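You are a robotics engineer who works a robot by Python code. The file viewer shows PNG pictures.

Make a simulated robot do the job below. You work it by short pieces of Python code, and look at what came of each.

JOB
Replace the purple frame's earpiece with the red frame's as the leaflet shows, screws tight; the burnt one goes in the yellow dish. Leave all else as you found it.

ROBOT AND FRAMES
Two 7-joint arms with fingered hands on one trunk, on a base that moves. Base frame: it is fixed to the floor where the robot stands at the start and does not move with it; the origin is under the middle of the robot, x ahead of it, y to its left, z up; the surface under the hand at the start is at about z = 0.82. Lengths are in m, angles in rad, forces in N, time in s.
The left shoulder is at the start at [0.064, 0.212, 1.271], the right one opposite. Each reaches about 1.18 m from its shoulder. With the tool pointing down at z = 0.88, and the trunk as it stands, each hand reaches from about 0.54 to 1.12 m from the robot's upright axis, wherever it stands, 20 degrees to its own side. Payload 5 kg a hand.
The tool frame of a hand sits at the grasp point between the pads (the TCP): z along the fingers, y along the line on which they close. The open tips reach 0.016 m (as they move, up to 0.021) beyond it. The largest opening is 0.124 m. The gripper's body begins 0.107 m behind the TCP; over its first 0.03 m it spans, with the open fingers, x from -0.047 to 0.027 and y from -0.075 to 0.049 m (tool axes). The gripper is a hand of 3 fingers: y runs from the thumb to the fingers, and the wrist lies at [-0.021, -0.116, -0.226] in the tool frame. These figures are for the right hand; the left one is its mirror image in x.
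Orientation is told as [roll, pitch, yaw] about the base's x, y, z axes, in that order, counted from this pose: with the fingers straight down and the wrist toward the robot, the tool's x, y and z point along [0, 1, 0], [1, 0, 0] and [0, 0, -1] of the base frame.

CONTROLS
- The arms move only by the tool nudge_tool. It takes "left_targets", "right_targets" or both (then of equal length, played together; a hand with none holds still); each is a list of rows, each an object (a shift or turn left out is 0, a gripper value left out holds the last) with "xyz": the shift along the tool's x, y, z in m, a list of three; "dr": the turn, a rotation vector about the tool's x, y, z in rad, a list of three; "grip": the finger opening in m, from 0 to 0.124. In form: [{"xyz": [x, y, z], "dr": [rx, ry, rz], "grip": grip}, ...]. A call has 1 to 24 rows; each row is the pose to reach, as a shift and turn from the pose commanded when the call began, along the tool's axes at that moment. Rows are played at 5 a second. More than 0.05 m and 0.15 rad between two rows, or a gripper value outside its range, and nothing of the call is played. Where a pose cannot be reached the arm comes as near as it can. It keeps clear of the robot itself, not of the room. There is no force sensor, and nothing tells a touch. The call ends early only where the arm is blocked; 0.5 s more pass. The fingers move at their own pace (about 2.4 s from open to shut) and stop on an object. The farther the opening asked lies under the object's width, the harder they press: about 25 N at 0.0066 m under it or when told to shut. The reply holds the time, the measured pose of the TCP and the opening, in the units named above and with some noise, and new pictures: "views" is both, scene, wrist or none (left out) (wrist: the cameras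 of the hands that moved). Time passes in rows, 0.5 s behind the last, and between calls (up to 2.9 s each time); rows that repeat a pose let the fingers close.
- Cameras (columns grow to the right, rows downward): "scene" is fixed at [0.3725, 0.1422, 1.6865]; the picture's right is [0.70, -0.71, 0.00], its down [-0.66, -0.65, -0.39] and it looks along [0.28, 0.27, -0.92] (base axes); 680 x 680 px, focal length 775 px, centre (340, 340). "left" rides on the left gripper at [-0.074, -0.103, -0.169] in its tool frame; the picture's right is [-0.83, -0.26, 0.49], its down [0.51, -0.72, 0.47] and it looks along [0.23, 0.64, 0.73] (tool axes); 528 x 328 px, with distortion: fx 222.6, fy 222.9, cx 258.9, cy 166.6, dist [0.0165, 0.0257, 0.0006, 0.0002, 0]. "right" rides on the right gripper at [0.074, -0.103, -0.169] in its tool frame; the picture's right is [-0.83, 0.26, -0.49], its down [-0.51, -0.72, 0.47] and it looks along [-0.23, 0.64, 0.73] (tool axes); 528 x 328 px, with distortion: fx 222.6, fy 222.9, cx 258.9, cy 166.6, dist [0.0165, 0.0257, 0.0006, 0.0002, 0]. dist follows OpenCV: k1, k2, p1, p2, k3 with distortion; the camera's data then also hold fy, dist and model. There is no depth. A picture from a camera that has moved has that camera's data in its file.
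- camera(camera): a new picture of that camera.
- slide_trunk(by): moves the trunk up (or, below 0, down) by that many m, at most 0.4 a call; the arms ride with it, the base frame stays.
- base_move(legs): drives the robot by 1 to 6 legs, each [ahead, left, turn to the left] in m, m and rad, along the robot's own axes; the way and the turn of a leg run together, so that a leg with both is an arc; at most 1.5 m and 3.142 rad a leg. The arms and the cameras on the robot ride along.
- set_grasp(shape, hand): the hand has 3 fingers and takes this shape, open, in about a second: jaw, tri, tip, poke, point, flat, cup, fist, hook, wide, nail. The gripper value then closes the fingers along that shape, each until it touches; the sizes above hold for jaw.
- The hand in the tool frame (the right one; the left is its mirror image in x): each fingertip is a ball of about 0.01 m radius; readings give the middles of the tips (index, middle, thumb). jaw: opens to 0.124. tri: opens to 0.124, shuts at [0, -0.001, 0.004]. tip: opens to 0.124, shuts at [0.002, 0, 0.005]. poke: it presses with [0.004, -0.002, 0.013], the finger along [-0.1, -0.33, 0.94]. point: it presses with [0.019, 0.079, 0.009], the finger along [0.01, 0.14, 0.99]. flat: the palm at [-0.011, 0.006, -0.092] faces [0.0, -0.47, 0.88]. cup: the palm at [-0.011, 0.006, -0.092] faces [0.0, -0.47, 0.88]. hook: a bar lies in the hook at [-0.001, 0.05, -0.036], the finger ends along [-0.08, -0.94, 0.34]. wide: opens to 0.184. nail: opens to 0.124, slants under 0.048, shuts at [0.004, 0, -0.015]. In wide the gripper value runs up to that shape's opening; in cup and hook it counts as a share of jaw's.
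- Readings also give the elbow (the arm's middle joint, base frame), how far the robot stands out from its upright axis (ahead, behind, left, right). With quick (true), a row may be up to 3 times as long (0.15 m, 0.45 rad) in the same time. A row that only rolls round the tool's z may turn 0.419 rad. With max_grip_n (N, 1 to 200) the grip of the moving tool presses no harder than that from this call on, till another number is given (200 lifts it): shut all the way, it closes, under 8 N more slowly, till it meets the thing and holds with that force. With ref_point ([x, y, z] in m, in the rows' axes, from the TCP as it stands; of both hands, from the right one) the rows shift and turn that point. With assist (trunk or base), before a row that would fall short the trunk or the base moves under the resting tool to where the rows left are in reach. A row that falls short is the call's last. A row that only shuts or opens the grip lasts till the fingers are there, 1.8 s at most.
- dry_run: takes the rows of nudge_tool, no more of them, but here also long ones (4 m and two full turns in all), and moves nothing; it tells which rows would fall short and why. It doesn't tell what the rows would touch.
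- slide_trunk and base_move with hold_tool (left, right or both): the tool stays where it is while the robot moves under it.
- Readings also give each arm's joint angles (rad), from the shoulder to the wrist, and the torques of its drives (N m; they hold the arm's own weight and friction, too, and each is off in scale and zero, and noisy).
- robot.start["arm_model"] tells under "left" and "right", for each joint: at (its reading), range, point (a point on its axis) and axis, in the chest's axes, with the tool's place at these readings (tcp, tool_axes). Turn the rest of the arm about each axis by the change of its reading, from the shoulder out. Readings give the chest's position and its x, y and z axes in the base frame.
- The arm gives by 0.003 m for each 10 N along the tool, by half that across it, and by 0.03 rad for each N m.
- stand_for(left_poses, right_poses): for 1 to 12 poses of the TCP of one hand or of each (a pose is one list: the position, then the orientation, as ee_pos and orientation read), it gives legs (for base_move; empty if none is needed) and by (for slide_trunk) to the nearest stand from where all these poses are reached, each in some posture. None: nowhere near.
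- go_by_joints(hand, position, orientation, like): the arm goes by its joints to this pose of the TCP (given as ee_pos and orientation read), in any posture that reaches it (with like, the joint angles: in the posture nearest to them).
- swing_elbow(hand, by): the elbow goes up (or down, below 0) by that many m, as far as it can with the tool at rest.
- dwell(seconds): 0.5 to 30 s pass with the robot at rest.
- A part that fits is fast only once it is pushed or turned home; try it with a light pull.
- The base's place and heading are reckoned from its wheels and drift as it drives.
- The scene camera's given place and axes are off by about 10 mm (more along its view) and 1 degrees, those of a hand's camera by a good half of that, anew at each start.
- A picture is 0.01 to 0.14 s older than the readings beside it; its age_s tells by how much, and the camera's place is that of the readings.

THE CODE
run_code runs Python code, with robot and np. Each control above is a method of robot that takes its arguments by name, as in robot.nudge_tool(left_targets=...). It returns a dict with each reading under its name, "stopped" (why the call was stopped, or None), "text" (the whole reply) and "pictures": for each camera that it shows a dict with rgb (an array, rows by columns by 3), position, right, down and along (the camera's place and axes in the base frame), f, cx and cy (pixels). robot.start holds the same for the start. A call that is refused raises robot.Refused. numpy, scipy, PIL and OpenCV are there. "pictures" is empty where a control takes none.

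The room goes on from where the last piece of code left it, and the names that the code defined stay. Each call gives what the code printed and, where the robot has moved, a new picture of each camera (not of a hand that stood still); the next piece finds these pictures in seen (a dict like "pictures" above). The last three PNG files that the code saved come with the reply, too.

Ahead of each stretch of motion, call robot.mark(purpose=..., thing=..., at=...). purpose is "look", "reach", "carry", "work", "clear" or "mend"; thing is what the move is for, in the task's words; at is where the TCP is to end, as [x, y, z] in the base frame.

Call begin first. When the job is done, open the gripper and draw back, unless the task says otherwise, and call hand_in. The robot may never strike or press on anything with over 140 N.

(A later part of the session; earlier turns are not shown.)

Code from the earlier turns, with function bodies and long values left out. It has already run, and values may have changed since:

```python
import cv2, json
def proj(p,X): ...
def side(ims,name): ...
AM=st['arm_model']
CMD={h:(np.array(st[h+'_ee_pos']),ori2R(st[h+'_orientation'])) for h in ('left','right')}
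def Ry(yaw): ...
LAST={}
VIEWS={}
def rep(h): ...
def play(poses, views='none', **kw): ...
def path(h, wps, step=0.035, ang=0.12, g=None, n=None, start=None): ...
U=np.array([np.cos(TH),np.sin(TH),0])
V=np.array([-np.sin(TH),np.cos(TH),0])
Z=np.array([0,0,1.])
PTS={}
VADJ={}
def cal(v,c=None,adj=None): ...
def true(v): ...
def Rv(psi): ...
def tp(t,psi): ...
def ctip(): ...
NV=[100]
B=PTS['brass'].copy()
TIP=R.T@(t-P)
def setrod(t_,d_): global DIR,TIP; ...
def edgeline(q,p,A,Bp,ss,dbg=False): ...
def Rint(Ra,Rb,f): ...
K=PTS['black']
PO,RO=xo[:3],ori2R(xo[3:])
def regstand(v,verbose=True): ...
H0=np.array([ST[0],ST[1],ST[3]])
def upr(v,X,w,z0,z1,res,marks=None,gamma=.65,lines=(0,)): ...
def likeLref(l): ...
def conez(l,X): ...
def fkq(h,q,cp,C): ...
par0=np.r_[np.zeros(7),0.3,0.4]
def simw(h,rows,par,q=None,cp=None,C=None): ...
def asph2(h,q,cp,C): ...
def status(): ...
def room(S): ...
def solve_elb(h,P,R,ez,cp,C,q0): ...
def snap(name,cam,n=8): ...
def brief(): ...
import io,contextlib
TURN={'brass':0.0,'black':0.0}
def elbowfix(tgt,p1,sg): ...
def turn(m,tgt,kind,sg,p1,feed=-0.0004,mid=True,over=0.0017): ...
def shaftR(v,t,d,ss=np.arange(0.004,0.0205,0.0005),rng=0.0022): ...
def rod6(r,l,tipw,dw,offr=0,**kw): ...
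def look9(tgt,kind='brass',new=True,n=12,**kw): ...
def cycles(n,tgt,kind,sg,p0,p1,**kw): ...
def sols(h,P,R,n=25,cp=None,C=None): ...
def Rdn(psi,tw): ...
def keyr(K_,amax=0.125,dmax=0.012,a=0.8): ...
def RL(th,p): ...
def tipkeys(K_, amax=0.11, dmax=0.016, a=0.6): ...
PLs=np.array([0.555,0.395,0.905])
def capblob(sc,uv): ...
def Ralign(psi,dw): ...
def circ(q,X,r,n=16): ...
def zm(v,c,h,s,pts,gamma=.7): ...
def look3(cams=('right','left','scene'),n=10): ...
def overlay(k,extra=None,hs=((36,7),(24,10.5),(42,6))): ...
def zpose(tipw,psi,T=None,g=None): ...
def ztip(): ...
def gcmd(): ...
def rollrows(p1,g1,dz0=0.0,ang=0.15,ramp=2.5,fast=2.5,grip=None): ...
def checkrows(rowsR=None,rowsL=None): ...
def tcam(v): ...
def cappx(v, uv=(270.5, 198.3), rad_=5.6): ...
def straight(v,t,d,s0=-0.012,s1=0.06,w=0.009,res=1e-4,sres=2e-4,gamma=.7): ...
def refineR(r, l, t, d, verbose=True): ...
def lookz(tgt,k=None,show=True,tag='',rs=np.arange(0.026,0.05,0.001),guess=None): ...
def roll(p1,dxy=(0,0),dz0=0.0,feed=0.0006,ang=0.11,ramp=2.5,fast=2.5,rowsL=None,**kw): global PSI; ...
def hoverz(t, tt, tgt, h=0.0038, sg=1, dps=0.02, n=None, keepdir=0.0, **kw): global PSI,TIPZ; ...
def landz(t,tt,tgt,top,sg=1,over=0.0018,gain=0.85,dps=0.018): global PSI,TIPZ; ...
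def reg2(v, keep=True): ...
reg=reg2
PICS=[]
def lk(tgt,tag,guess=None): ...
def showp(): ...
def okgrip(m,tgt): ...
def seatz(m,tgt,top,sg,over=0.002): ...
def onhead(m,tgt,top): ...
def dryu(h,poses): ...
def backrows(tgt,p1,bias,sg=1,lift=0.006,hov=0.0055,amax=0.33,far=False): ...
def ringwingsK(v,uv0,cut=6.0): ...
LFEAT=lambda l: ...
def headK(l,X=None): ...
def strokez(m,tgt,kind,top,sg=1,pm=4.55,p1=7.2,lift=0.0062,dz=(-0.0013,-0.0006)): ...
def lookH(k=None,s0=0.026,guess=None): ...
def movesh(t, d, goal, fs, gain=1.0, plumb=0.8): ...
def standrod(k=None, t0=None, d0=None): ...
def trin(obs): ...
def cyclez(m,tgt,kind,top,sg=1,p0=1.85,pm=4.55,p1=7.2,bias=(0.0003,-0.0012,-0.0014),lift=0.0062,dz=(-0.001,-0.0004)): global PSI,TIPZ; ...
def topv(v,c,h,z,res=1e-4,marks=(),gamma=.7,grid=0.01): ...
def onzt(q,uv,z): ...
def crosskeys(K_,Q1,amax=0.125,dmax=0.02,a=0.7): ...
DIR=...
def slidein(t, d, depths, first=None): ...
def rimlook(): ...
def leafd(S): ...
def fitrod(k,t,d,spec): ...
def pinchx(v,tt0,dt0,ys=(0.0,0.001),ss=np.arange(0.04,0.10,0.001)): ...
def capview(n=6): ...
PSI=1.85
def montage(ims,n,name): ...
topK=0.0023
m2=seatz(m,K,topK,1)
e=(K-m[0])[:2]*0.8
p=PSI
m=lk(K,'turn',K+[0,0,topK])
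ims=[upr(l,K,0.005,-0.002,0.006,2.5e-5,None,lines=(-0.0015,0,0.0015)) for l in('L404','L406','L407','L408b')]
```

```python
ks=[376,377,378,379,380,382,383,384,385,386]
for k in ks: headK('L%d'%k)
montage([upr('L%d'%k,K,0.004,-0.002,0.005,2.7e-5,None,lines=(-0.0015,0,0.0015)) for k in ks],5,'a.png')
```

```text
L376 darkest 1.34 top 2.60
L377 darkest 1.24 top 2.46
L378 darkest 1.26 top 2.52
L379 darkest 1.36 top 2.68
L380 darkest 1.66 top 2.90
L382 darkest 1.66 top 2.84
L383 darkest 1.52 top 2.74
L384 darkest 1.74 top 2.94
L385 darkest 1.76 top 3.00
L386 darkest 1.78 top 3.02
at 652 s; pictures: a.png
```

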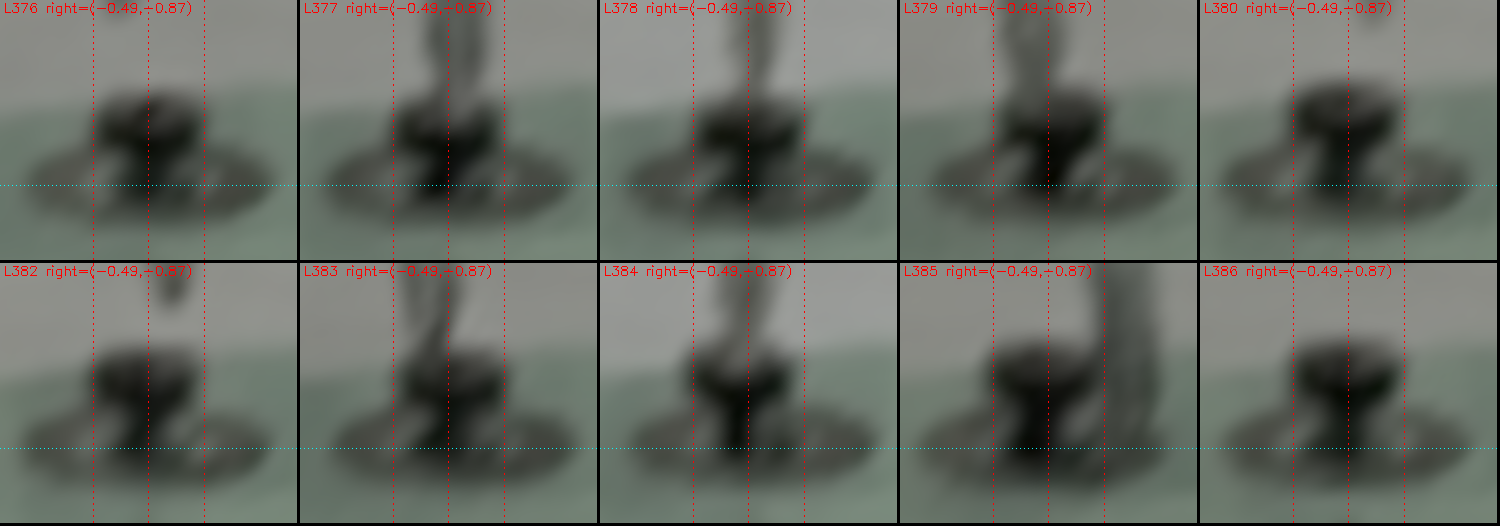

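```python
TURN['black']+=4.55-p
c=ctip(); play({'right':[tp(c+[0,0,z],PSI) for z in (0.003,0.0055,0.007)]}); m=lk(K,'lift'); l='L%d'%(NV[0]+100); headK(l); PICS.clear()
montage([upr(l_,K,0.005,-0.002,0.006,2.5e-5,None,lines=(-0.0015,0,0.0015)) for l_ in('L386','L404','L408b',l)],4,'a.png')
```

```text
lift   409 t653 psi 4.55 tip [ 1.7 -0.2  6.4] tool [ 0.5 -3.  84.5] pinch [1.3 2. ] bias [ 3.7  0.1 -2.3] lean [0.005 0.028] el 1.25 q6 2.01
L409 darkest 1.80 top 3.06
at 653 s; pictures: scene, right, a.png
```

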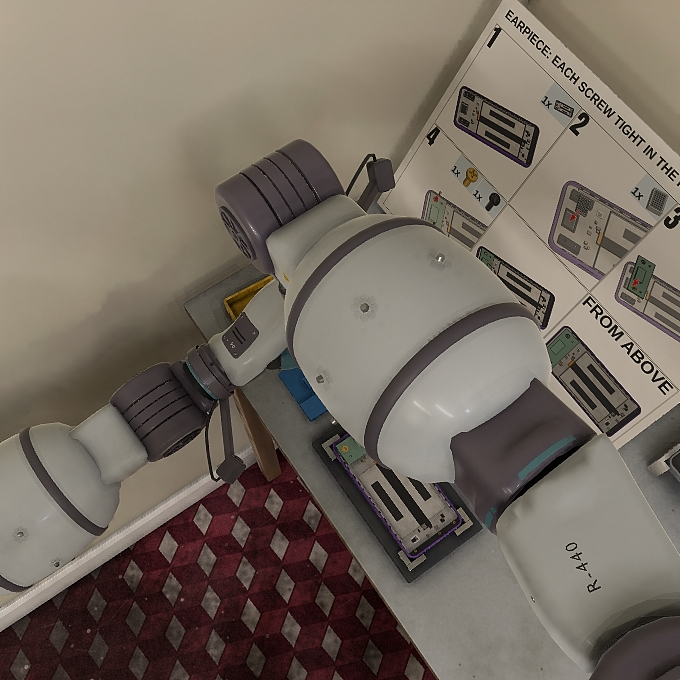

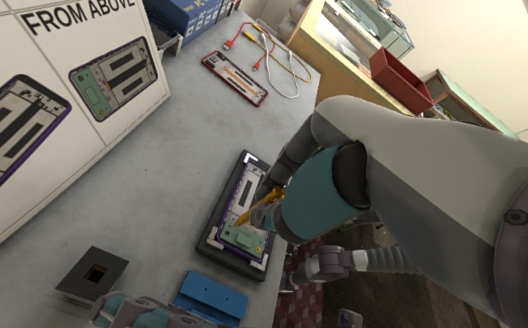

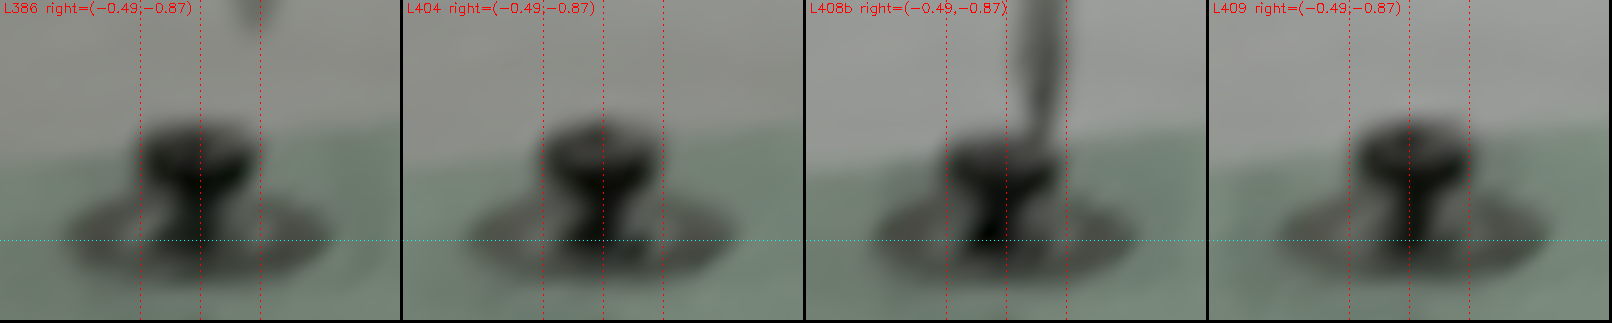

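```python
topK=0.0024
m2=cyclez(m,K,'black',topK,bias=(0.0007,-0.001,-0.0018)); l='L%d'%(NV[0]+100); headK(l); print(m2 is not None,LAST['right_fingertips'],TURN); showp(); capview(6)
```

```text
back   410 t657 psi 1.85 tip [ 1.1 -0.8  2.8] tool [ 0.  -3.7 86.2] pinch [1.  1.4] bias [ 1.2 -1.3 -2.3] lean [-0.002 -0.025] el 1.23 q6 0.87
land   411 t658 psi 1.90 tip [0.2 0.1 2.4] tool [ 0.1 -4.4 85.7] pinch [1.1 1.2] bias [ 1.1 -0.4 -0.7] lean [ 0.006 -0.029] el 1.22 q6 0.90
turn   412 t663 psi 4.55 tip [-0.2 -0.3  2.7] tool [-1.6 -4.1 83.5] pinch [1.5 0.6] bias [ 3.7 -1.8 -1.1] lean [-0.021  0.03 ] el 1.25 q6 2.01
turn   413 t668 psi 7.20 tip [ 1.2 -0.1  2.4] tool [-0.9 -4.9 84.4] pinch [1.2 1. ] bias [2.3 0.9 0.4] lean [-0.017 -0.027] el 1.26 q6 0.81
lift   414 t669 psi 7.20 tip [-1.7  0.5  5.6] tool [ 1.9 -4.3 84.3] pinch [-0.8  1.6] bias [ 1.1 -0.7 -2.8] lean [-0.07   0.004] el 1.27 q6 0.81
L414 darkest 1.78 top 3.00
True [[0.0044, 0.0128, 0.004], [-0.0118, -0.0032, -0.0709], [0.0011, -0.0121, 0.003]] {'brass': 16.938, 'black': 39.418}
at 669 s; pictures: scene, right, a.png, b.png
```

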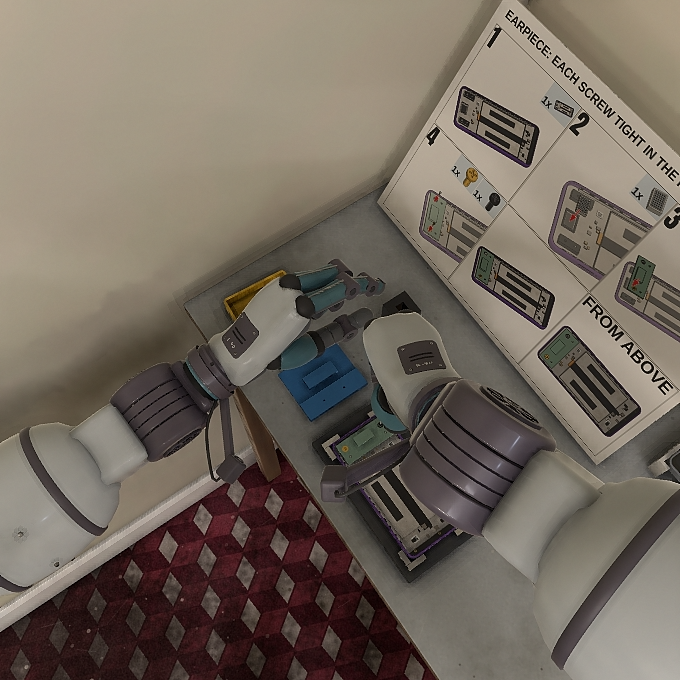

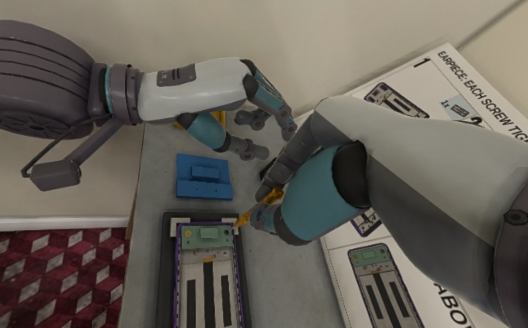

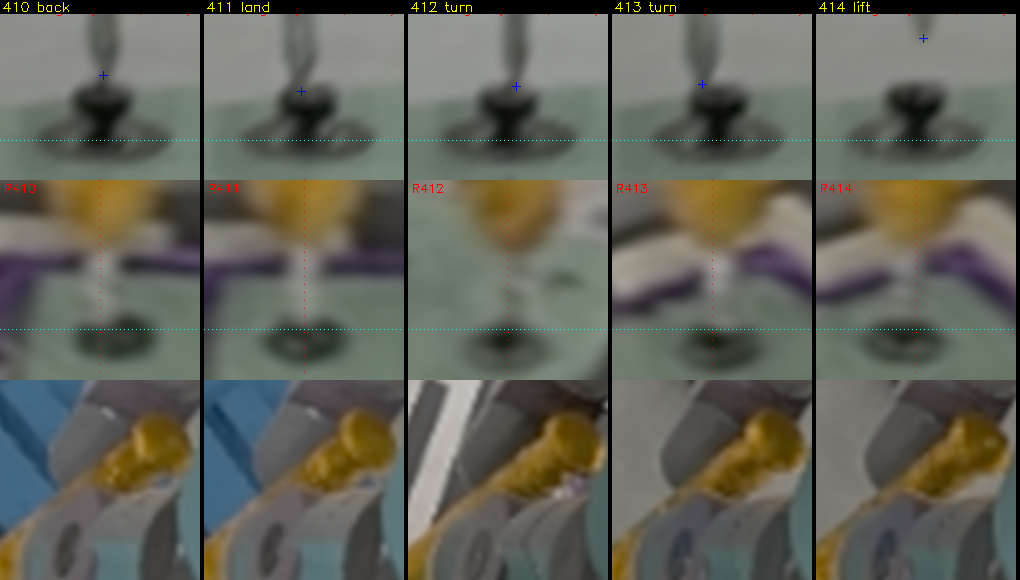

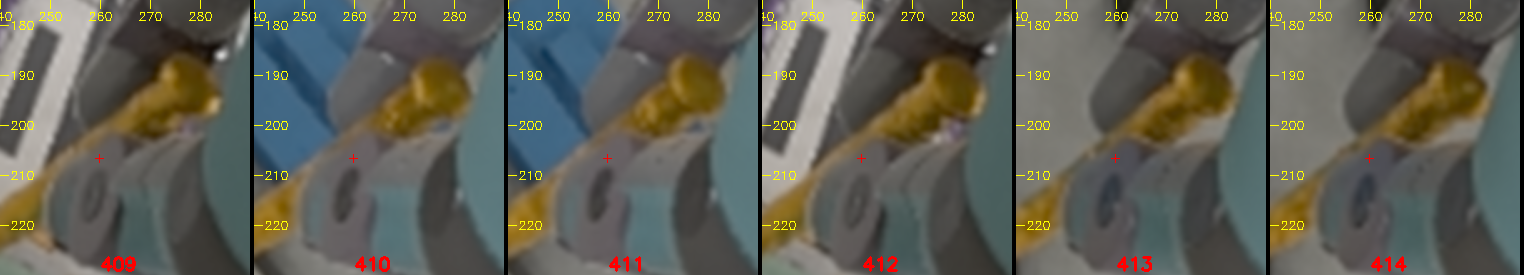

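```python
status(); cpN=np.array(LAST['chest position']); CN=np.array(LAST['chest axes']).T
P0,R0_=CMD['right']
def trial(seq):
    rows=[]; p,ps=P0,7.2
    idx=[]
    for P,psi in seq:
        P=np.array(P); n=int(max(abs(psi-ps)/0.14,np.linalg.norm(P-p)/0.03))+1
        rows+=[(p+(P-p)*f,Ry(ps+(psi-ps)*f),None) for f in np.arange(1,n+1)/n]; p,ps=P,psi; idx.append(len(rows)-1)
    o=simw('right',rows,par0)
    for i,s in zip(idx,seq): print(s,np.round(o[i],2),room(asph2('right',o[i,:7],cpN,CN))[:3])
    return rows
r_=trial([((0.6925,0.3576,0.93),7.2),((0.557,0.286,0.87),7.68),((0.557,0.286,0.836),7.68),((0.58,0.38,0.84),7.68),((0.6,0.49,0.85),7.5),((0.68,-0.05,0.83),5.98),((0.557,0.286,0.83),7.68)])
print(dryu('right',r_[3:24:3]))
r_=trial([((0.6925,0.3576,0.93),7.2),((0.557,0.286,0.87),4.537),((0.557,0.286,0.836),4.537),((0.58,0.38,0.84),4.537),((0.6,0.49,0.85),4.8),((0.68,-0.05,0.83),2.84),((0.557,0.286,0.83),4.537)])
```

```text
t 669.1 base [-0.0519, 0.0263, 0.003] out [0.738, 0.26, 0.56, 0.362] chest [-0.0047, 0.0298, 1.2735] pitch 0.43 travel [-0.457, 0.106] None
  left [0.656, 0.3813, 0.9041] [-0.54, -1.136, 0.25] q [0.257, 0.583, 0.016, 1.878, 0.36, 0.178, 0.45] el [-0.0244, 0.5041, 0.8696] [0.049 0.586 0.034 0.073 0.782]
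  right [0.5837, 0.2828, 0.9338] [0.024, -0.031, 0.915] q [2.028, 0.237, -1.827, 1.785, -2.122, 0.808, -2.229] el [0.4866, -0.2577, 1.267] [0.198 0.316 0.114 0.182 0.939]
((0.6925, 0.3576, 0.93), 7.2) [ 2.01  0.02 -1.82  1.33 -1.85  0.75 -2.57  1.26  0.  ] [0.104 0.321 0.107]
((0.557, 0.286, 0.87), 7.68) [ 1.98  0.21 -1.9   1.68 -1.74  0.6  -2.98  1.24  0.  ] [0.196 0.295 0.047]
((0.557, 0.286, 0.836), 7.68) [ 1.95  0.19 -1.94  1.65 -1.77  0.55 -2.97  1.23  0.  ] [0.196 0.287 0.013]
((0.58, 0.38, 0.84), 7.68) [ 1.96 -0.02 -1.96  1.41 -1.6   0.54 -3.    1.23  0.05] [0.098 0.321 0.018]
((0.6, 0.49, 0.85), 7.5) [ 1.95 -0.25 -1.95  1.13 -1.64  0.58 -2.86  1.23  0.  ] [-0.013  0.321  0.027]
((0.68, -0.05, 0.83), 5.98) [ 2.03  0.56 -2.07  1.87 -2.39  1.24 -1.23  1.26  0.  ] [0.463 0.248 0.007]
((0.557, 0.286, 0.83), 7.68) [ 2.4  -0.19 -2.56  1.64 -1.76 -0.1  -2.43  1.41  0.  ] [0.196 0.321 0.007]
right hand would fall short: row 5 (row 5: joint 7 at its end (1 is at the shoulder); short by 0.016 m and 0.0 rad; another posture of the arm reaches the last pose; with assist the robot looks for a place from which the rows are in reach)
((0.6925, 0.3576, 0.93), 7.2) [ 2.01  0.02 -1.82  1.33 -1.85  0.75 -2.57  1.26  0.  ] [0.104 0.321 0.107]
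((0.557, 0.286, 0.87), 4.537) [ 1.85 -0.27 -1.77  1.13 -1.62  2.01  0.03  1.19  0.  ] [0.078 0.321 0.047]
((0.557, 0.286, 0.836), 4.537) [ 1.84 -0.29 -1.85  1.09 -1.59  1.94  0.02  1.18  0.  ] [0.078 0.321 0.013]
((0.58, 0.38, 0.84), 4.537) [ 1.79 -0.4  -1.85  0.64 -1.66  1.96 -0.18  1.17  0.15] [0.068 0.321 0.003]
((0.6, 0.49, 0.85), 4.8) [ 1.75 -0.4  -1.79  0.42 -1.9   1.96 -0.48  1.14  0.39] [ 0.113  0.321 -0.004]
((0.68, -0.05, 0.83), 2.84) [ 1.77  0.39 -1.61  1.12 -1.16  1.69  1.02  1.16  0.  ] [0.497 0.187 0.007]
((0.557, 0.286, 0.83), 4.537) [ 1.93 -0.32 -1.99  1.09 -1.44  1.83  0.01  1.22  0.  ] [0.078 0.321 0.007]
at 669 s; pictures: scene
```

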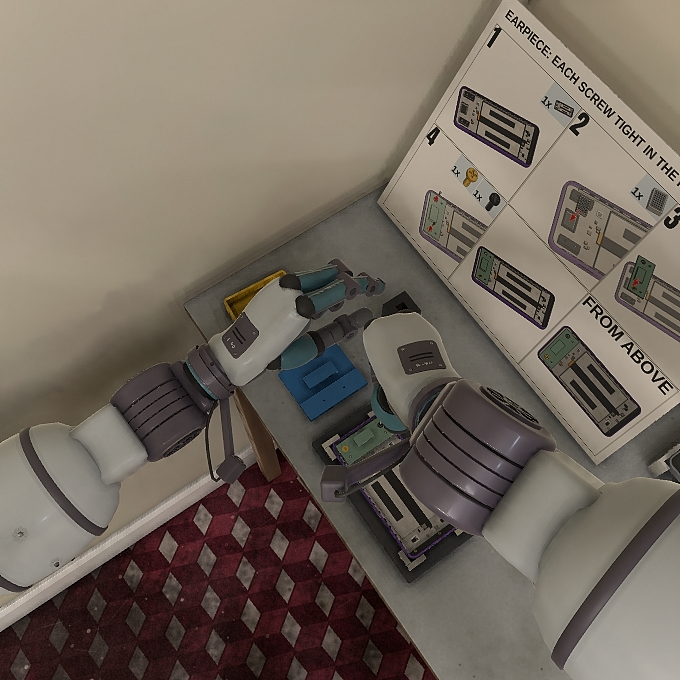

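```python
qn=np.array(LAST['right_joint angles'])
for P in ((0.557,0.286,0.836),(0.58,0.38,0.84)):
    q=qn.copy(); print(P)
    for ez in (1.0,1.1,1.2,1.25,1.28,1.31,1.34,1.37):
        rg=np.array(AM['right']['range']); sv=AM['right']['range']; AM['right']['range']=[list(x) for x in rg]; AM['right']['range'][6]=[-4,4]
        q=solve_elb('right',np.array(P),Ry(7.68),ez,cpN,CN,qn); AM['right']['range']=sv
        p,r,pts,_=fkq('right',q,cpN,CN); print('  ',ez,np.round(q,2),'err %.4f'%np.linalg.norm(p-P),np.round(pts[3],2))
ql=np.array(LAST['left_joint angles'])
for psi in (-1.745,1.396):
  for P in ((0.557,0.286,0.836),(0.58,0.38,0.84)):
    for ez in (0.95,1.05,1.15,1.25,1.35):
        best=None
        for q0 in ([1.0,0.3,0.5,1.5,0.5,1,0],[1.8,0.2,1.8,1.5,1.2,-1,1.5],[1.8,0.2,1.8,1.5,1.2,1,-1.5],[0.5,0.2,0.1,1.5,0.0,-1.5,0]):
            q=solve_elb('left',np.array(P),Ry(psi),ez,cpN,CN,np.array(q0,float)); p,r,pts,_=fkq('left',q,cpN,CN); e=np.linalg.norm(p-P)+abs(pts[3][2]-ez)+np.linalg.norm(r-Ry(psi)); rm=room(asph2('left',q,cpN,CN))[0]
            sc=e*10-min(rm,0.05)
            if best is None or sc<best[0]: best=(sc,q,e,rm,pts[3])
        print('L',psi,P[1],ez,np.round(best[1],2),'err %.3f wall %.3f'%best[2:4],np.round(best[4],2))
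```

```text
(0.557, 0.286, 0.836)
   1.0 [ 1.39  0.21 -1.26  1.65 -2.1   1.11 -3.26] err 0.0000 [ 0.41 -0.24  1.  ]
   1.1 [ 1.65  0.25 -1.57  1.65 -1.94  0.87 -3.11] err 0.0000 [ 0.46 -0.26  1.1 ]
   1.2 [ 1.89  0.21 -1.87  1.65 -1.8   0.62 -3.  ] err 0.0000 [ 0.49 -0.25  1.2 ]
   1.25 [ 2.01  0.17 -2.01  1.65 -1.73  0.49 -2.95] err 0.0000 [ 0.49 -0.23  1.25]
   1.28 [ 2.07  0.13 -2.1   1.65 -1.68  0.41 -2.93] err 0.0000 [ 0.49 -0.21  1.28]
   1.31 [ 2.14  0.09 -2.18  1.65 -1.63  0.32 -2.91] err 0.0000 [ 0.49 -0.19  1.31]
   1.34 [ 2.21  0.04 -2.28  1.65 -1.56  0.23 -2.9 ] err 0.0000 [ 0.49 -0.17  1.34]
   1.37 [ 2.28 -0.03 -2.37  1.65 -1.43  0.13 -2.94] err 0.0000 [ 0.48 -0.14  1.37]
(0.58, 0.38, 0.84)
   1.0 [ 1.39 -0.01 -1.21  1.41 -2.14  1.13 -3.31] err 0.0000 [ 0.41 -0.14  1.  ]
   1.1 [ 1.65  0.04 -1.55  1.41 -1.91  0.87 -3.16] err 0.0000 [ 0.46 -0.16  1.1 ]
   1.2 [ 1.89  0.01 -1.86  1.41 -1.68  0.62 -3.08] err 0.0000 [ 0.49 -0.15  1.2 ]
   1.25 [ 2.01 -0.03 -2.01  1.41 -1.54  0.49 -3.07] err 0.0000 [ 0.49 -0.13  1.25]
   1.28 [ 2.08 -0.07 -2.11  1.41 -1.44  0.4  -3.08] err 0.0000 [ 0.49 -0.11  1.28]
   1.31 [ 2.15 -0.12 -2.21  1.41 -1.29  0.32 -3.14] err 0.0000 [ 0.48 -0.09  1.31]
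   1.34 [ 2.22 -0.18 -2.31  1.41 -1.03  0.22 -3.29] err 0.0000 [ 0.47 -0.07  1.34]
   1.37 [ 2.3  -0.26 -2.43  1.41 -0.42  0.14 -3.78] err 0.0000 [ 0.46 -0.04  1.37]
L -1.745 0.286 0.95 [ 0.88  0.73 -0.38  1.77  1.48 -1.67 -1.18] err 0.000 wall -0.023 [0.2  0.55 0.95]
L -1.745 0.286 1.05 [ 1.11  0.96 -0.81  1.77  1.7  -1.37 -1.19] err 0.000 wall -0.092 [0.22 0.62 1.05]
L -1.745 0.286 1.15 [ 1.52  1.07 -1.37  1.77  1.92 -1.12 -1.25] err 0.000 wall -0.123 [0.24 0.65 1.15]
L -1.745 0.286 1.25 [ 2.01  1.04 -2.01  1.77  2.19 -0.89 -1.39] err 0.000 wall -0.123 [0.28 0.64 1.25]
L -1.745 0.286 1.35 [ 2.25 -0.38  2.36  1.77  1.53  1.49  0.11] err 0.000 wall 0.078 [0.46 0.09 1.35]
L -1.745 0.38 0.95 [ 0.88  0.72 -0.22  1.62  1.46 -1.81 -1.35] err 0.000 wall -0.023 [0.2  0.55 0.95]
L -1.745 0.38 1.05 [ 1.06  0.98 -0.66  1.62  1.73 -1.5  -1.36] err 0.000 wall -0.097 [0.2  0.63 1.05]
L -1.745 0.38 1.15 [ 1.46  1.12 -1.26  1.62  1.98 -1.25 -1.43] err 0.000 wall -0.131 [0.22 0.66 1.15]
L -1.745 0.38 1.25 [ 2.01 -0.34  2.    1.62  1.66  1.78  0.1 ] err 0.000 wall -0.019 [0.47 0.12 1.25]
L -1.745 0.38 1.35 [ 2.24 -0.19  2.34  1.62  1.4   1.49  0.11] err 0.000 wall -0.019 [0.48 0.18 1.35]
L 1.396 0.286 0.95 [ 0.81 -0.4   0.21  1.92  2.04  1.85 -2.38] err 0.262 wall 0.179 [0.21 0.06 0.87]
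L 1.396 0.286 1.05 [ 1.01 -0.4   0.35  1.76  1.98  1.91 -2.45] err 0.550 wall 0.150 [0.28 0.07 0.91]
L 1.396 0.286 1.15 [ 1.68  0.83 -1.64  2.03  0.9  -1.96  2.59] err 0.000 wall -0.068 [0.34 0.57 1.15]
L 1.396 0.286 1.25 [ 2.01  0.77 -2.05  2.03  1.09 -1.74  2.74] err 0.000 wall -0.054 [0.38 0.55 1.25]
L 1.396 0.286 1.35 [ 2.28  0.6  -2.41  2.03  1.25 -1.48  2.85] err 0.000 wall -0.004 [0.41 0.5  1.35]
L 1.396 0.38 0.95 [ 0.95 -0.4   0.49  1.88  2.05  1.68 -2.55] err 0.232 wall 0.075 [0.26 0.07 0.89]
L 1.396 0.38 1.05 [ 1.2   0.93 -1.02  1.99  0.59 -2.01  2.17] err 0.050 wall -0.084 [0.24 0.61 1.05]
L 1.396 0.38 1.15 [ 1.6   0.98 -1.52  1.99  0.81 -1.89  2.38] err 0.000 wall -0.105 [0.28 0.62 1.15]
L 1.396 0.38 1.25 [ 2.01  0.93 -2.03  1.99  1.   -1.68  2.54] err 0.000 wall -0.100 [0.32 0.61 1.25]
L 1.396 0.38 1.35 [ 2.32  0.77 -2.46  1.99  1.16 -1.43  2.68] err 0.000 wall -0.058 [0.36 0.56 1.35]
at 669 s; pictures: none, as the robot has not moved
```

```python
ttm=np.array([0.0,-0.0042,0.0847]); setrod(ttm,ttm-np.array([0.0012,0.0012,0.004])); TIPZ=TIP.copy()
P0,R0_=CMD['right']; c0=ctip(); Rk=Rv(7.2); goal=H0+[0,0,0.008]-np.array([0.001,0,-0.0025])
keys=[(c0+[0.004,0.002,0.022],0.3),(c0+[0.035,0.02,0.042],0.7),(goal+[-0.02,-0.013,0.006],1.0),(goal,1.0)]
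wps=[(p-Rint(R0_,Rk,f)@TIP,Rint(R0_,Rk,f)) for p,f in keys]
rowsR=path('right',wps,step=0.016,ang=0.1); N=len(rowsR); rl=path('left',[(PLs,RO)],n=6); rowsL=rl+[rl[-1]]*(N-6)
print(N,np.round([x[0]+x[1]@TIP-H0 for x in rowsR],3)); dmin=checkrows(rowsR,rowsL)
if dmin>0.025:
    robot.mark(purpose='carry',thing='screwdriver',at=[float(x) for x in rowsR[-1][0]+[0,0,-0.045]])
    r=play({'right':rowsR,'left':rowsL}); rep('right'); t,d,tt=lookH()
```

```text
12 [[-0.112 -0.073 -0.013]
 [-0.109 -0.072 -0.002]
 [-0.104 -0.068  0.007]
 [-0.091 -0.061  0.015]
 [-0.078 -0.053  0.019]
 [-0.065 -0.045  0.019]
 [-0.052 -0.036  0.019]
 [-0.04  -0.026  0.018]
 [-0.028 -0.018  0.017]
 [-0.017 -0.011  0.016]
 [-0.008 -0.005  0.013]
 [-0.001  0.     0.011]]
hands 0.043 room R [0.109 0.321 0.122] L [0.048 0.586 0.033] err 0.000 0.000 end R [ 2.04  0.06 -1.79  1.4  -1.89  0.73 -2.52  1.27] L [-0.01  0.59  0.15  2.04  0.37  0.25  0.46  0.89]
right t 672.0 pos [0.6934 0.3525 0.9674] ori [0.019, -0.065, 0.916] err mm [ 1.8 -3.1 -0.2] rot mrad [ 1.  4. -0.] gap 0.0091 elbow [0.4939, -0.1801, 1.2674] 
   q [2.026, 0.07, -1.773, 1.395, -1.885, 0.737, -2.536] tau [47.14, 1.0, 18.76, -0.68, -0.21, -1.1, 0.28] stopped None
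415  n 4 rms 0.16 [ 0.1  2.3 -2.1 -0.   0.   0.7] L415 46 rms 0.42 [-0.1  0.7 -0.5  0.1  0.2  0.1]  
  tip-hole [ 7.6 -1.4  9.2] shoulder [ 0.8 -1.  35.9] lean [ 0.246 -0.014] tool [-6.1 -0.6 84. ] res [[0.4, -0.7, 0.4], [0.2, -2.9, 0.1]]
at 672 s; pictures: scene, right, left, a.png
```

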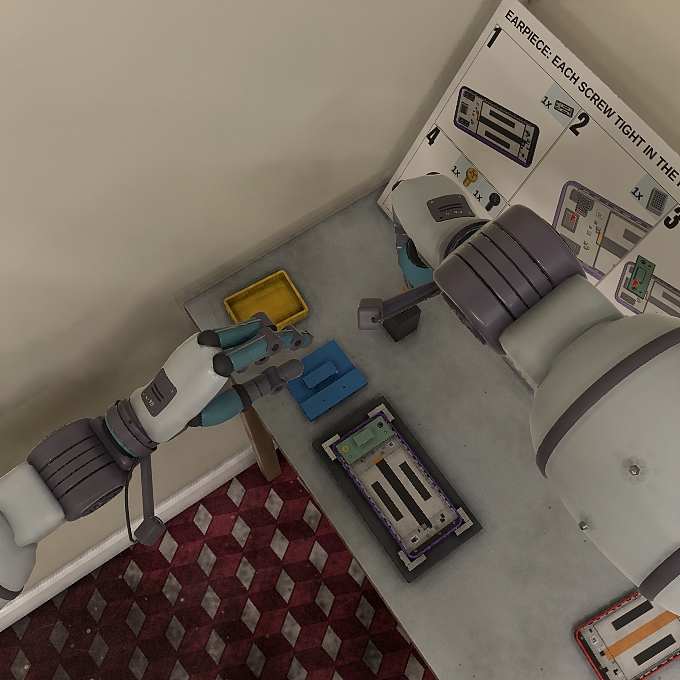

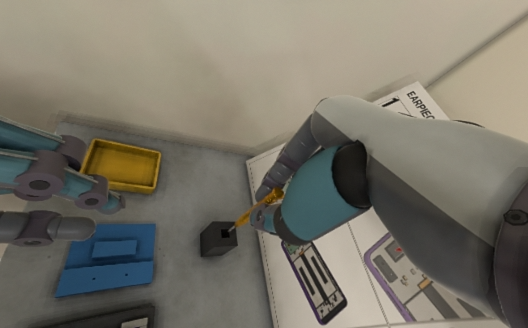

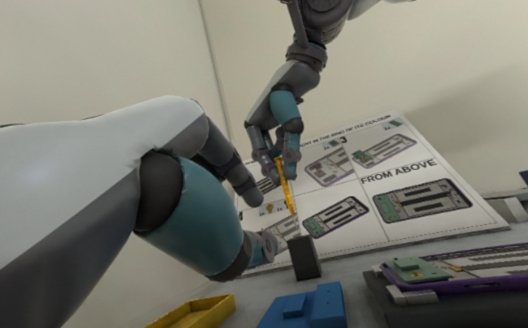

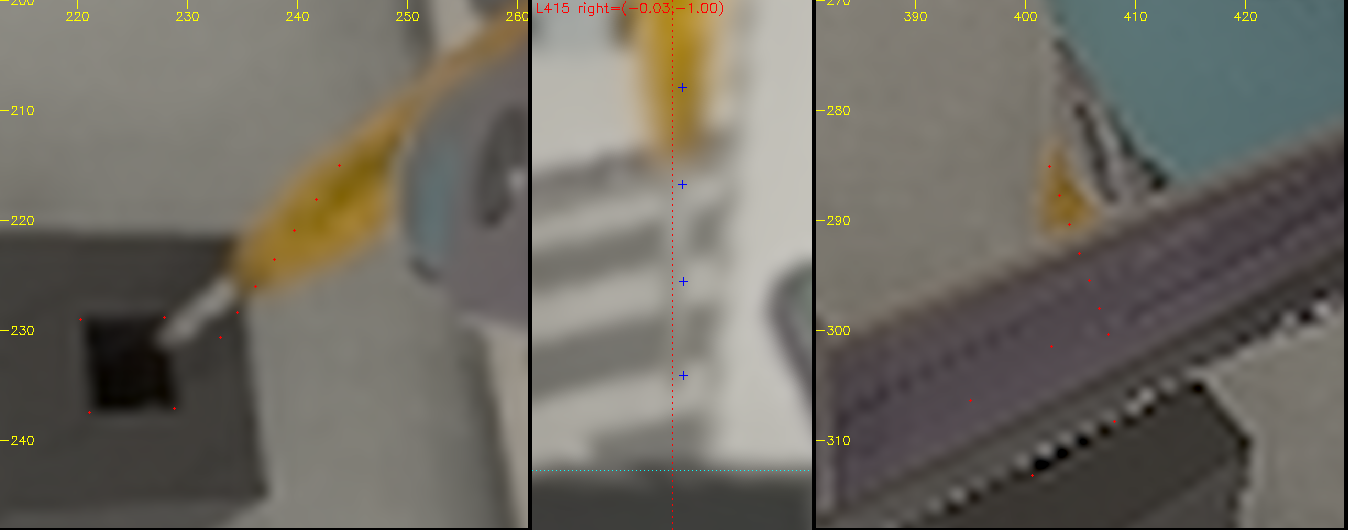

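```python
def lookS(k=None,s0=0.026,show=True):
    if k is None: k=look3(('right','left'),10)
    r,l='R%d'%k,'L%d'%k
    with contextlib.redirect_stdout(io.StringIO()) as f_: reg(r); VADJ[l]=VADJ['L309'].copy(); regstand(l)
    P,R=true(r); t,d=P+R@TIP,R@DIR; qr,ql=cal(r),cal(l)
    n,c=edgeline(ql,VIEWS[l],t,t-d,np.arange(s0,0.066,0.001)); nr,cr=edgeline(qr,VIEWS[r],t,t-d,np.arange(s0,max(0.05,s0+0.014),0.001))
    dy=[(c-n@(t-s*d))/n[1] for s in(0,0.0275,0.06)]; dr=[(cr-nr@(t-s*d))*np.sign(nr[0]) for s in(0.0275,0.045)]
    print(k,f_.getvalue().replace('\n',' ')[-100:],'\n  model tip-hole',np.round((t-H0)*1e3,1),'axis at rim',np.round((t-d*((t-H0)[2]/d[2])-H0)[:2]*1e3,1),'lean',np.round(d[:2],3),'left says dy',np.round(np.array(dy)*1e3,1),'right says',np.round(np.array(dr)*1e3,1))
    hole=[H0+0.00535*(a*U+b*V) for a in(-1,1) for b in(-1,1)]; X=np.array([t-s*d for s in(0,.0223,.039,.05,.06)]+hole)
    if show: side([zm(r,np.round(proj(qr,H0+[0,0,0.012])),20,14,proj(qr,X)),upr(l,H0,0.014,-0.006,0.047,1e-4,X[:5],lines=(-0.00535,0,0.00535))],'a.png')
    return t,d,dy
t,d,dy=lookS(415)
```

```text
415 sp5'] n 4 rms 0.16 [ 0.1  2.3 -2.1 -0.   0.   0.7] L415 46 rms 0.42 [-0.1  0.7 -0.5  0.1  0.2  0.1]  
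  model tip-hole [ 0.6 -0.5  8.5] axis at rim [ 0.6 -0.5] lean [-0.004  0.001] left says dy [ 0.1  0.  -0. ] right says [-0.1 -0.4]
at 672 s; pictures: a.png
```

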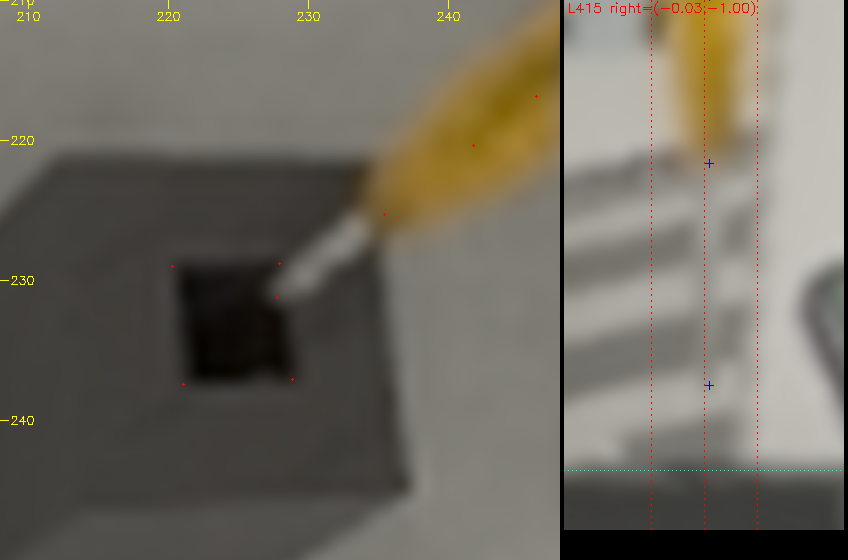

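```python
P0,R0_=CMD['right']; e=H0+[0,0,-0.0235]-t; e[1]*=0.3
r=play({'right':[(P0+e*np.array([1,1,f]),R0_,None) for f in(0.15,0.45,0.8,1.0)]}); rep('right'); t,d,dy=lookS(s0=0.03)
```

```text
right t 673.1 pos [0.6939 0.3535 0.9349] ori [0.019, -0.067, 0.916] err mm [ 2.9 -2.3 -0.8] rot mrad [ 3.  3. -0.] gap 0.0091 elbow [0.4919, -0.1749, 1.2486] 
   q [1.988, 0.063, -1.794, 1.381, -1.929, 0.709, -2.519] tau [46.24, 1.51, 18.08, -1.79, -0.32, -0.98, 0.31] stopped None
416 sp5'] n 4 rms 0.14 [-0.3  1.8 -2.2 -0.   0.   0.9] L416 45 rms 0.42 [-0.1  0.7 -0.5  0.1  0.2  0.2]  
  model tip-hole [  0.1  -0.1 -23.8] axis at rim [ 0.2 -0.2] lean [-0.003  0.003] left says dy [-0.   0.1  0.2] right says [-0.7 -0.8]
at 673 s; pictures: scene, right, a.png
```

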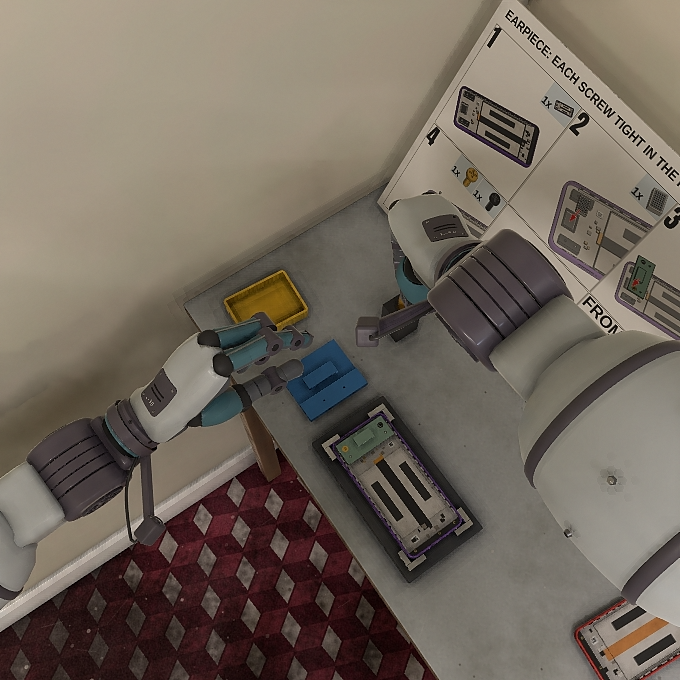

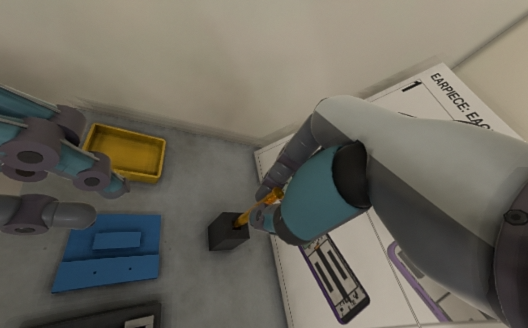

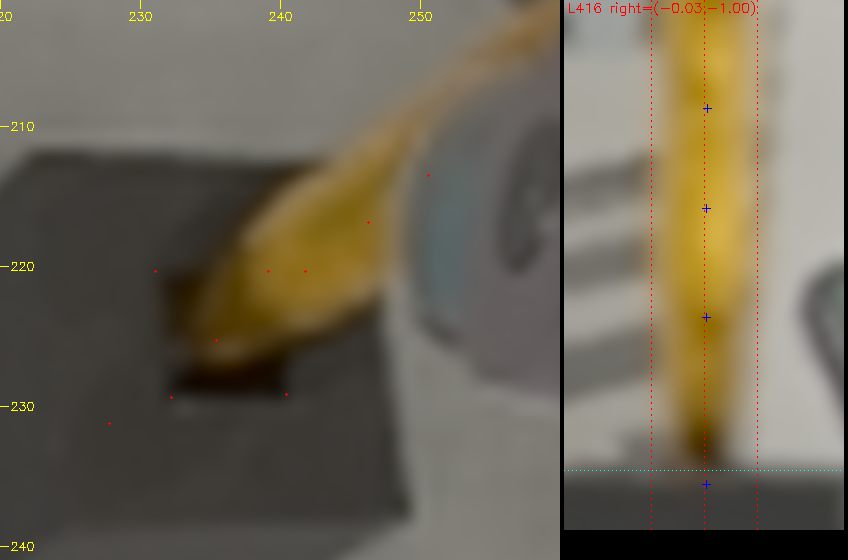

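```python
P0,R0_=CMD['right']
r=play({'right':[(P0+[0.0005,0,-z],R0_,None) for z in(0.002,0.005,0.008)]}); rep('right'); t,d,dy=lookS(s0=0.038)
```

```text
right t 674.0 pos [0.6927 0.3529 0.9282] ori [0.019, -0.067, 0.916] err mm [ 1.2 -2.9  0.5] rot mrad [ 3.  3. -0.] gap 0.0091 elbow [0.4918, -0.1728, 1.2444] 
   q [1.979, 0.061, -1.798, 1.377, -1.937, 0.703, -2.517] tau [46.87, 0.28, 19.39, -1.55, -0.25, -0.91, 0.42] stopped None
417 sp5'] n 4 rms 0.11 [ 0.   2.4 -2.8 -0.  -0.1  0.8] L417 46 rms 0.56 [-0.1  0.8 -0.6  0.1  0.3  0.1]  
  model tip-hole [  0.2  -0.1 -31.6] axis at rim [ 0.3 -0.2] lean [-0.003  0.002] left says dy [-0.1 -0.   0. ] right says [-0.2 -0.6]
at 674 s; pictures: scene, right, a.png
```

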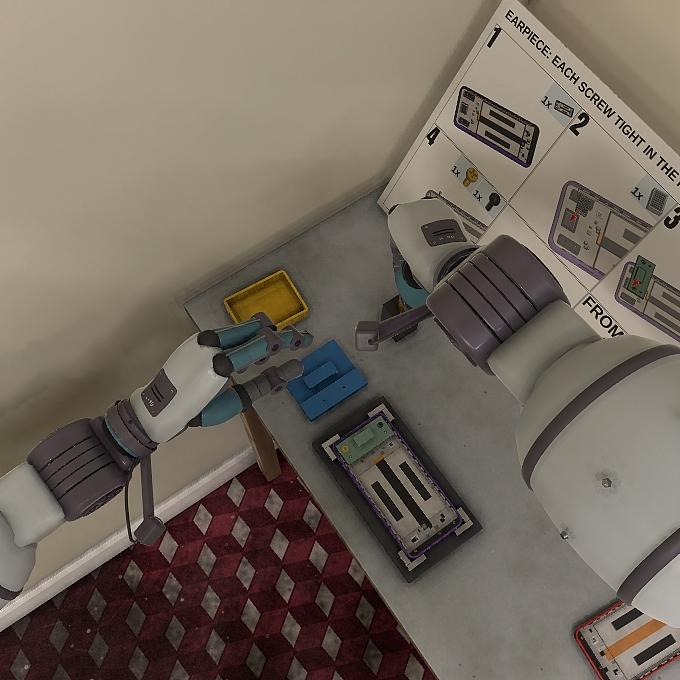

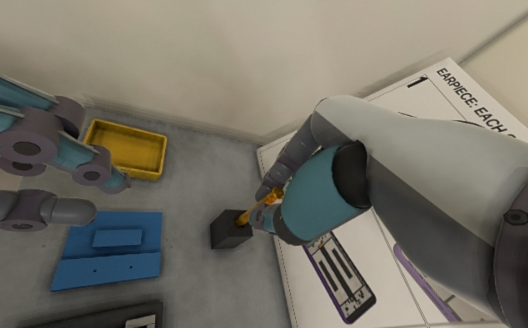

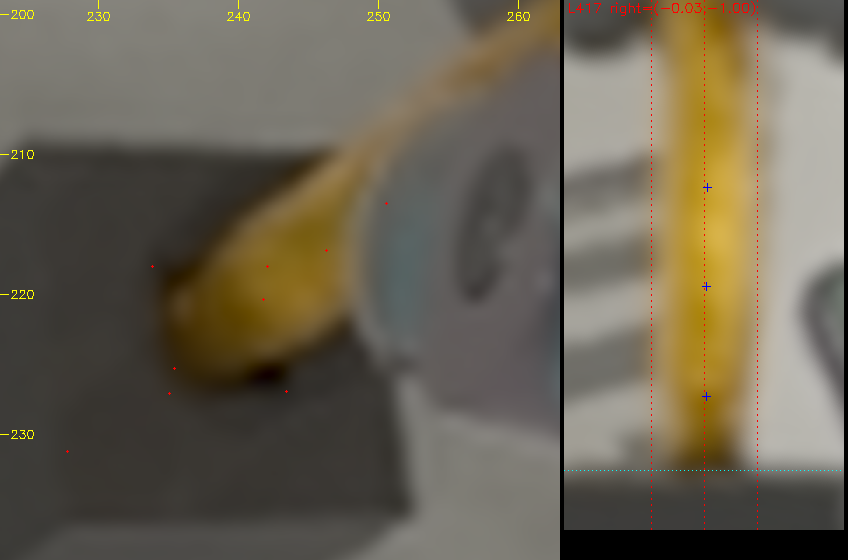

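```python
P0,R0_=CMD['right']
r=play({'right':[(P0+[0,0,-z],R0_,None) for z in(0.003,0.006,0.008)]}); rep('right'); t,d,dy=lookS(s0=0.042); capview(3)
```

```text
right t 675.0 pos [0.6935 0.3542 0.9188] ori [0.019, -0.067, 0.916] err mm [ 2.  -1.6 -0.9] rot mrad [ 3.  3. -0.] gap 0.0091 elbow [0.4903, -0.1727, 1.237] 
   q [1.969, 0.058, -1.805, 1.368, -1.948, 0.695, -2.515] tau [46.43, 1.09, 20.48, -1.62, -0.29, -1.17, 0.29] stopped None
418 sp5'] n 4 rms 0.15 [-0.4  2.4 -1.6 -0.1  0.1  1. ] L418 46 rms 0.46 [-0.1  0.7 -0.5  0.1  0.2  0.1]  
  model tip-hole [  0.6   0.4 -40. ] axis at rim [0.7 0.3] lean [-0.003  0.002] left says dy [ 0.  -0.1 -0.3] right says [ 0.8 -0.2]
at 675 s; pictures: scene, right, a.png, b.png
```

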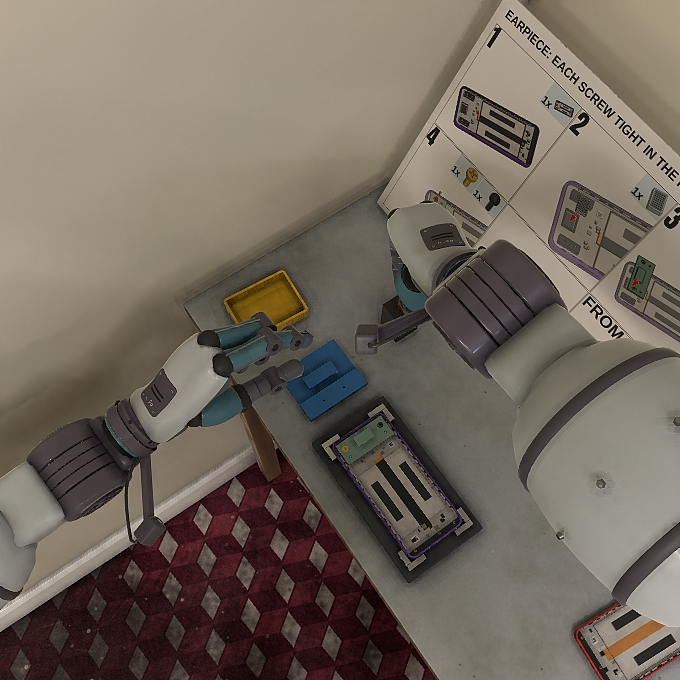

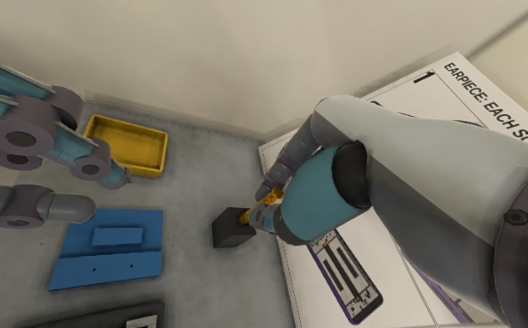

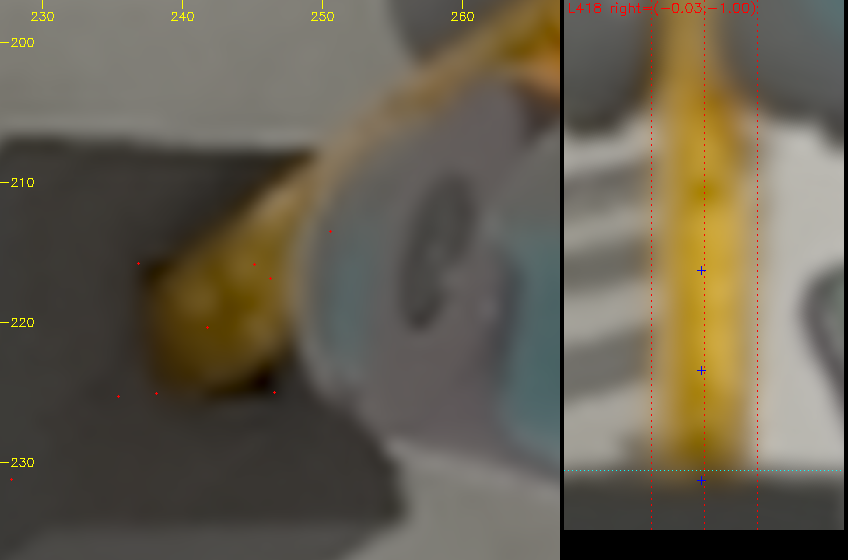

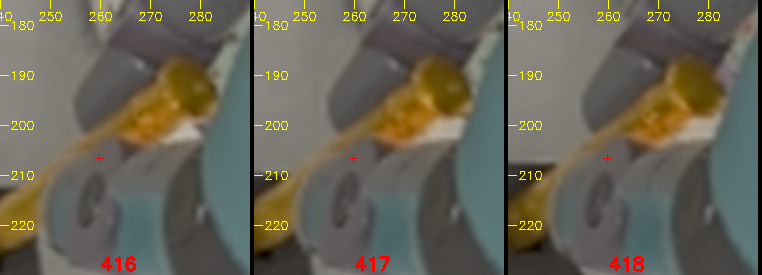

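```python
VADJ['S418']=np.zeros(6)
def topuv(v,c,hu,hv,z,res=1e-4,marks=(),gamma=.7,grid=0.01,u=None):
    # rectified view from above in bench axes (U up, V to the left), numbers in mm from c
    u=U if u is None else u; w=np.cross(Z,u); q=cal(v) if isinstance(v,str) else v; src=VIEWS[v]['fl'] if isinstance(v,str) else v['fl']; a=np.arange(hu,-hu,-res); b=np.arange(hv,-hv,-res); c=np.r_[c[:2],z]; X=c+a[:,None,None]*u+b[None,:,None]*w
    uv=proj(q,X).astype(np.float32); im=cv2.remap(src.astype(np.float32),uv[...,0],uv[...,1],cv2.INTER_LANCZOS4); im=np.ascontiguousarray((np.clip(im/255,0,1)**gamma*255).astype(np.uint8))
    if grid:
        ga=np.arange(-int(hu/grid),int(hu/grid)+1)*grid; gb=np.arange(-int(hv/grid),int(hv/grid)+1)*grid
        for x in ga:
            r=int(round((hu-x)/res)); cv2.putText(im,'%g'%round(x*1e3,1),(2,r+4),0,.35,(255,255,0),1)
            for y in gb: cv2.circle(im,(int(round((hv-y)/res)),r),1,(0,255,255),-1)
        for y in gb: cv2.putText(im,'%g'%round(y*1e3,1),(int(round((hv-y)/res))-8,10),0,.35,(255,255,0),1)
    for m in marks: cv2.drawMarker(im,(int(round((hv-(m-c)@w)/res)),int(round((hu-(m-c)@u)/res))),(255,0,0),cv2.MARKER_CROSS,7,1)
    cv2.putText(im,'%s z=%.4f'%(v if isinstance(v,str) else '',z),(3,im.shape[0]-5),0,.45,(255,0,0),1); return im
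CC=(B+K)/2; print(CC,(K-B)/np.linalg.norm(K-B),U,{k:np.round(v,4).tolist() for k,v in PTS.items()})
side([topuv(v,CC,0.038,0.022,0.8447,1.1e-4,grid=0.005) for v in('S418','R390','R389')],'a.png')
RB=np.array([0.58,0.38,0.83])
side([topuv(v,RB,0.04,0.04,0.832,1.5e-4) for v in('S418','R390','R418')],'b.png')
```

```text
[0.5573 0.2886 0.8417] [ 0.9824 -0.1868 -0.0011] [ 0.9847 -0.1741  0.    ] {'brass': [0.5337, 0.2931, 0.8417], 'black': [0.5809, 0.2841, 0.8417], 'pinb': [0.5318, 0.2832, 0.8416], 'pink': [0.579, 0.2742, 0.8416], 'hole1': [0.5604, 0.3534, 0.828], 'hole2': [0.5879, 0.3482, 0.828], 'sp1': [0.6184, 0.2567, 0.8201], 'sp2': [0.7018, 0.2276, 0.8199], 'sp3': [0.6359, 0.2024, 0.82], 'sp4': [0.5261, 0.3874, 0.8201], 'sp5': [0.6252, 0.3686, 0.8201], 'sp6': [0.5452, 0.4244, 0.8202], 'strB': [0.5618, 0.2144, 0.84]}
Traceback (most recent call last):
  File "code393", line 15, in <module>
    side([topuv(v,CC,0.038,0.022,0.8447,1.1e-4,grid=0.005) for v in('S418','R390','R389')],'a.png')
          ~~~~~^^^^^^^^^^^^^^^^^^^^^^^^^^^^^^^^^^^^^^^^^^^
  File "code393", line 4, in topuv
    u=U if u is None else u; w=np.cross(Z,u); q=cal(v) if isinstance(v,str) else v; src=VIEWS[v]['fl'] if isinstance(v,str) else v['fl']; a=np.arange(hu,-hu,-res); b=np.arange(hv,-hv,-res); c=np.r_[c[:2],z]; X=c+a[:,None,None]*u+b[None,:,None]*w
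                                                ~~~^^^
  File "code9", line 8, in cal
    p=VIEWS[v] if isinstance(v,str) else v
      ~~~~~^^^
KeyError: 'S418'
at 675 s; pictures: none, as the robot has not moved
```

```python
snap('S418','scene',16); VADJ['S418']=np.zeros(6)
side([topuv(v,CC,0.038,0.022,0.8447,1.1e-4,grid=0.005) for v in('S418','R390','R389')],'a.png')
RB=np.array([0.58,0.38,0.83])
side([topuv(v,RB,0.04,0.04,0.832,1.5e-4) for v in('S418','R390','R418')],'b.png')
```

```text
at 675 s; pictures: a.png, b.png
```

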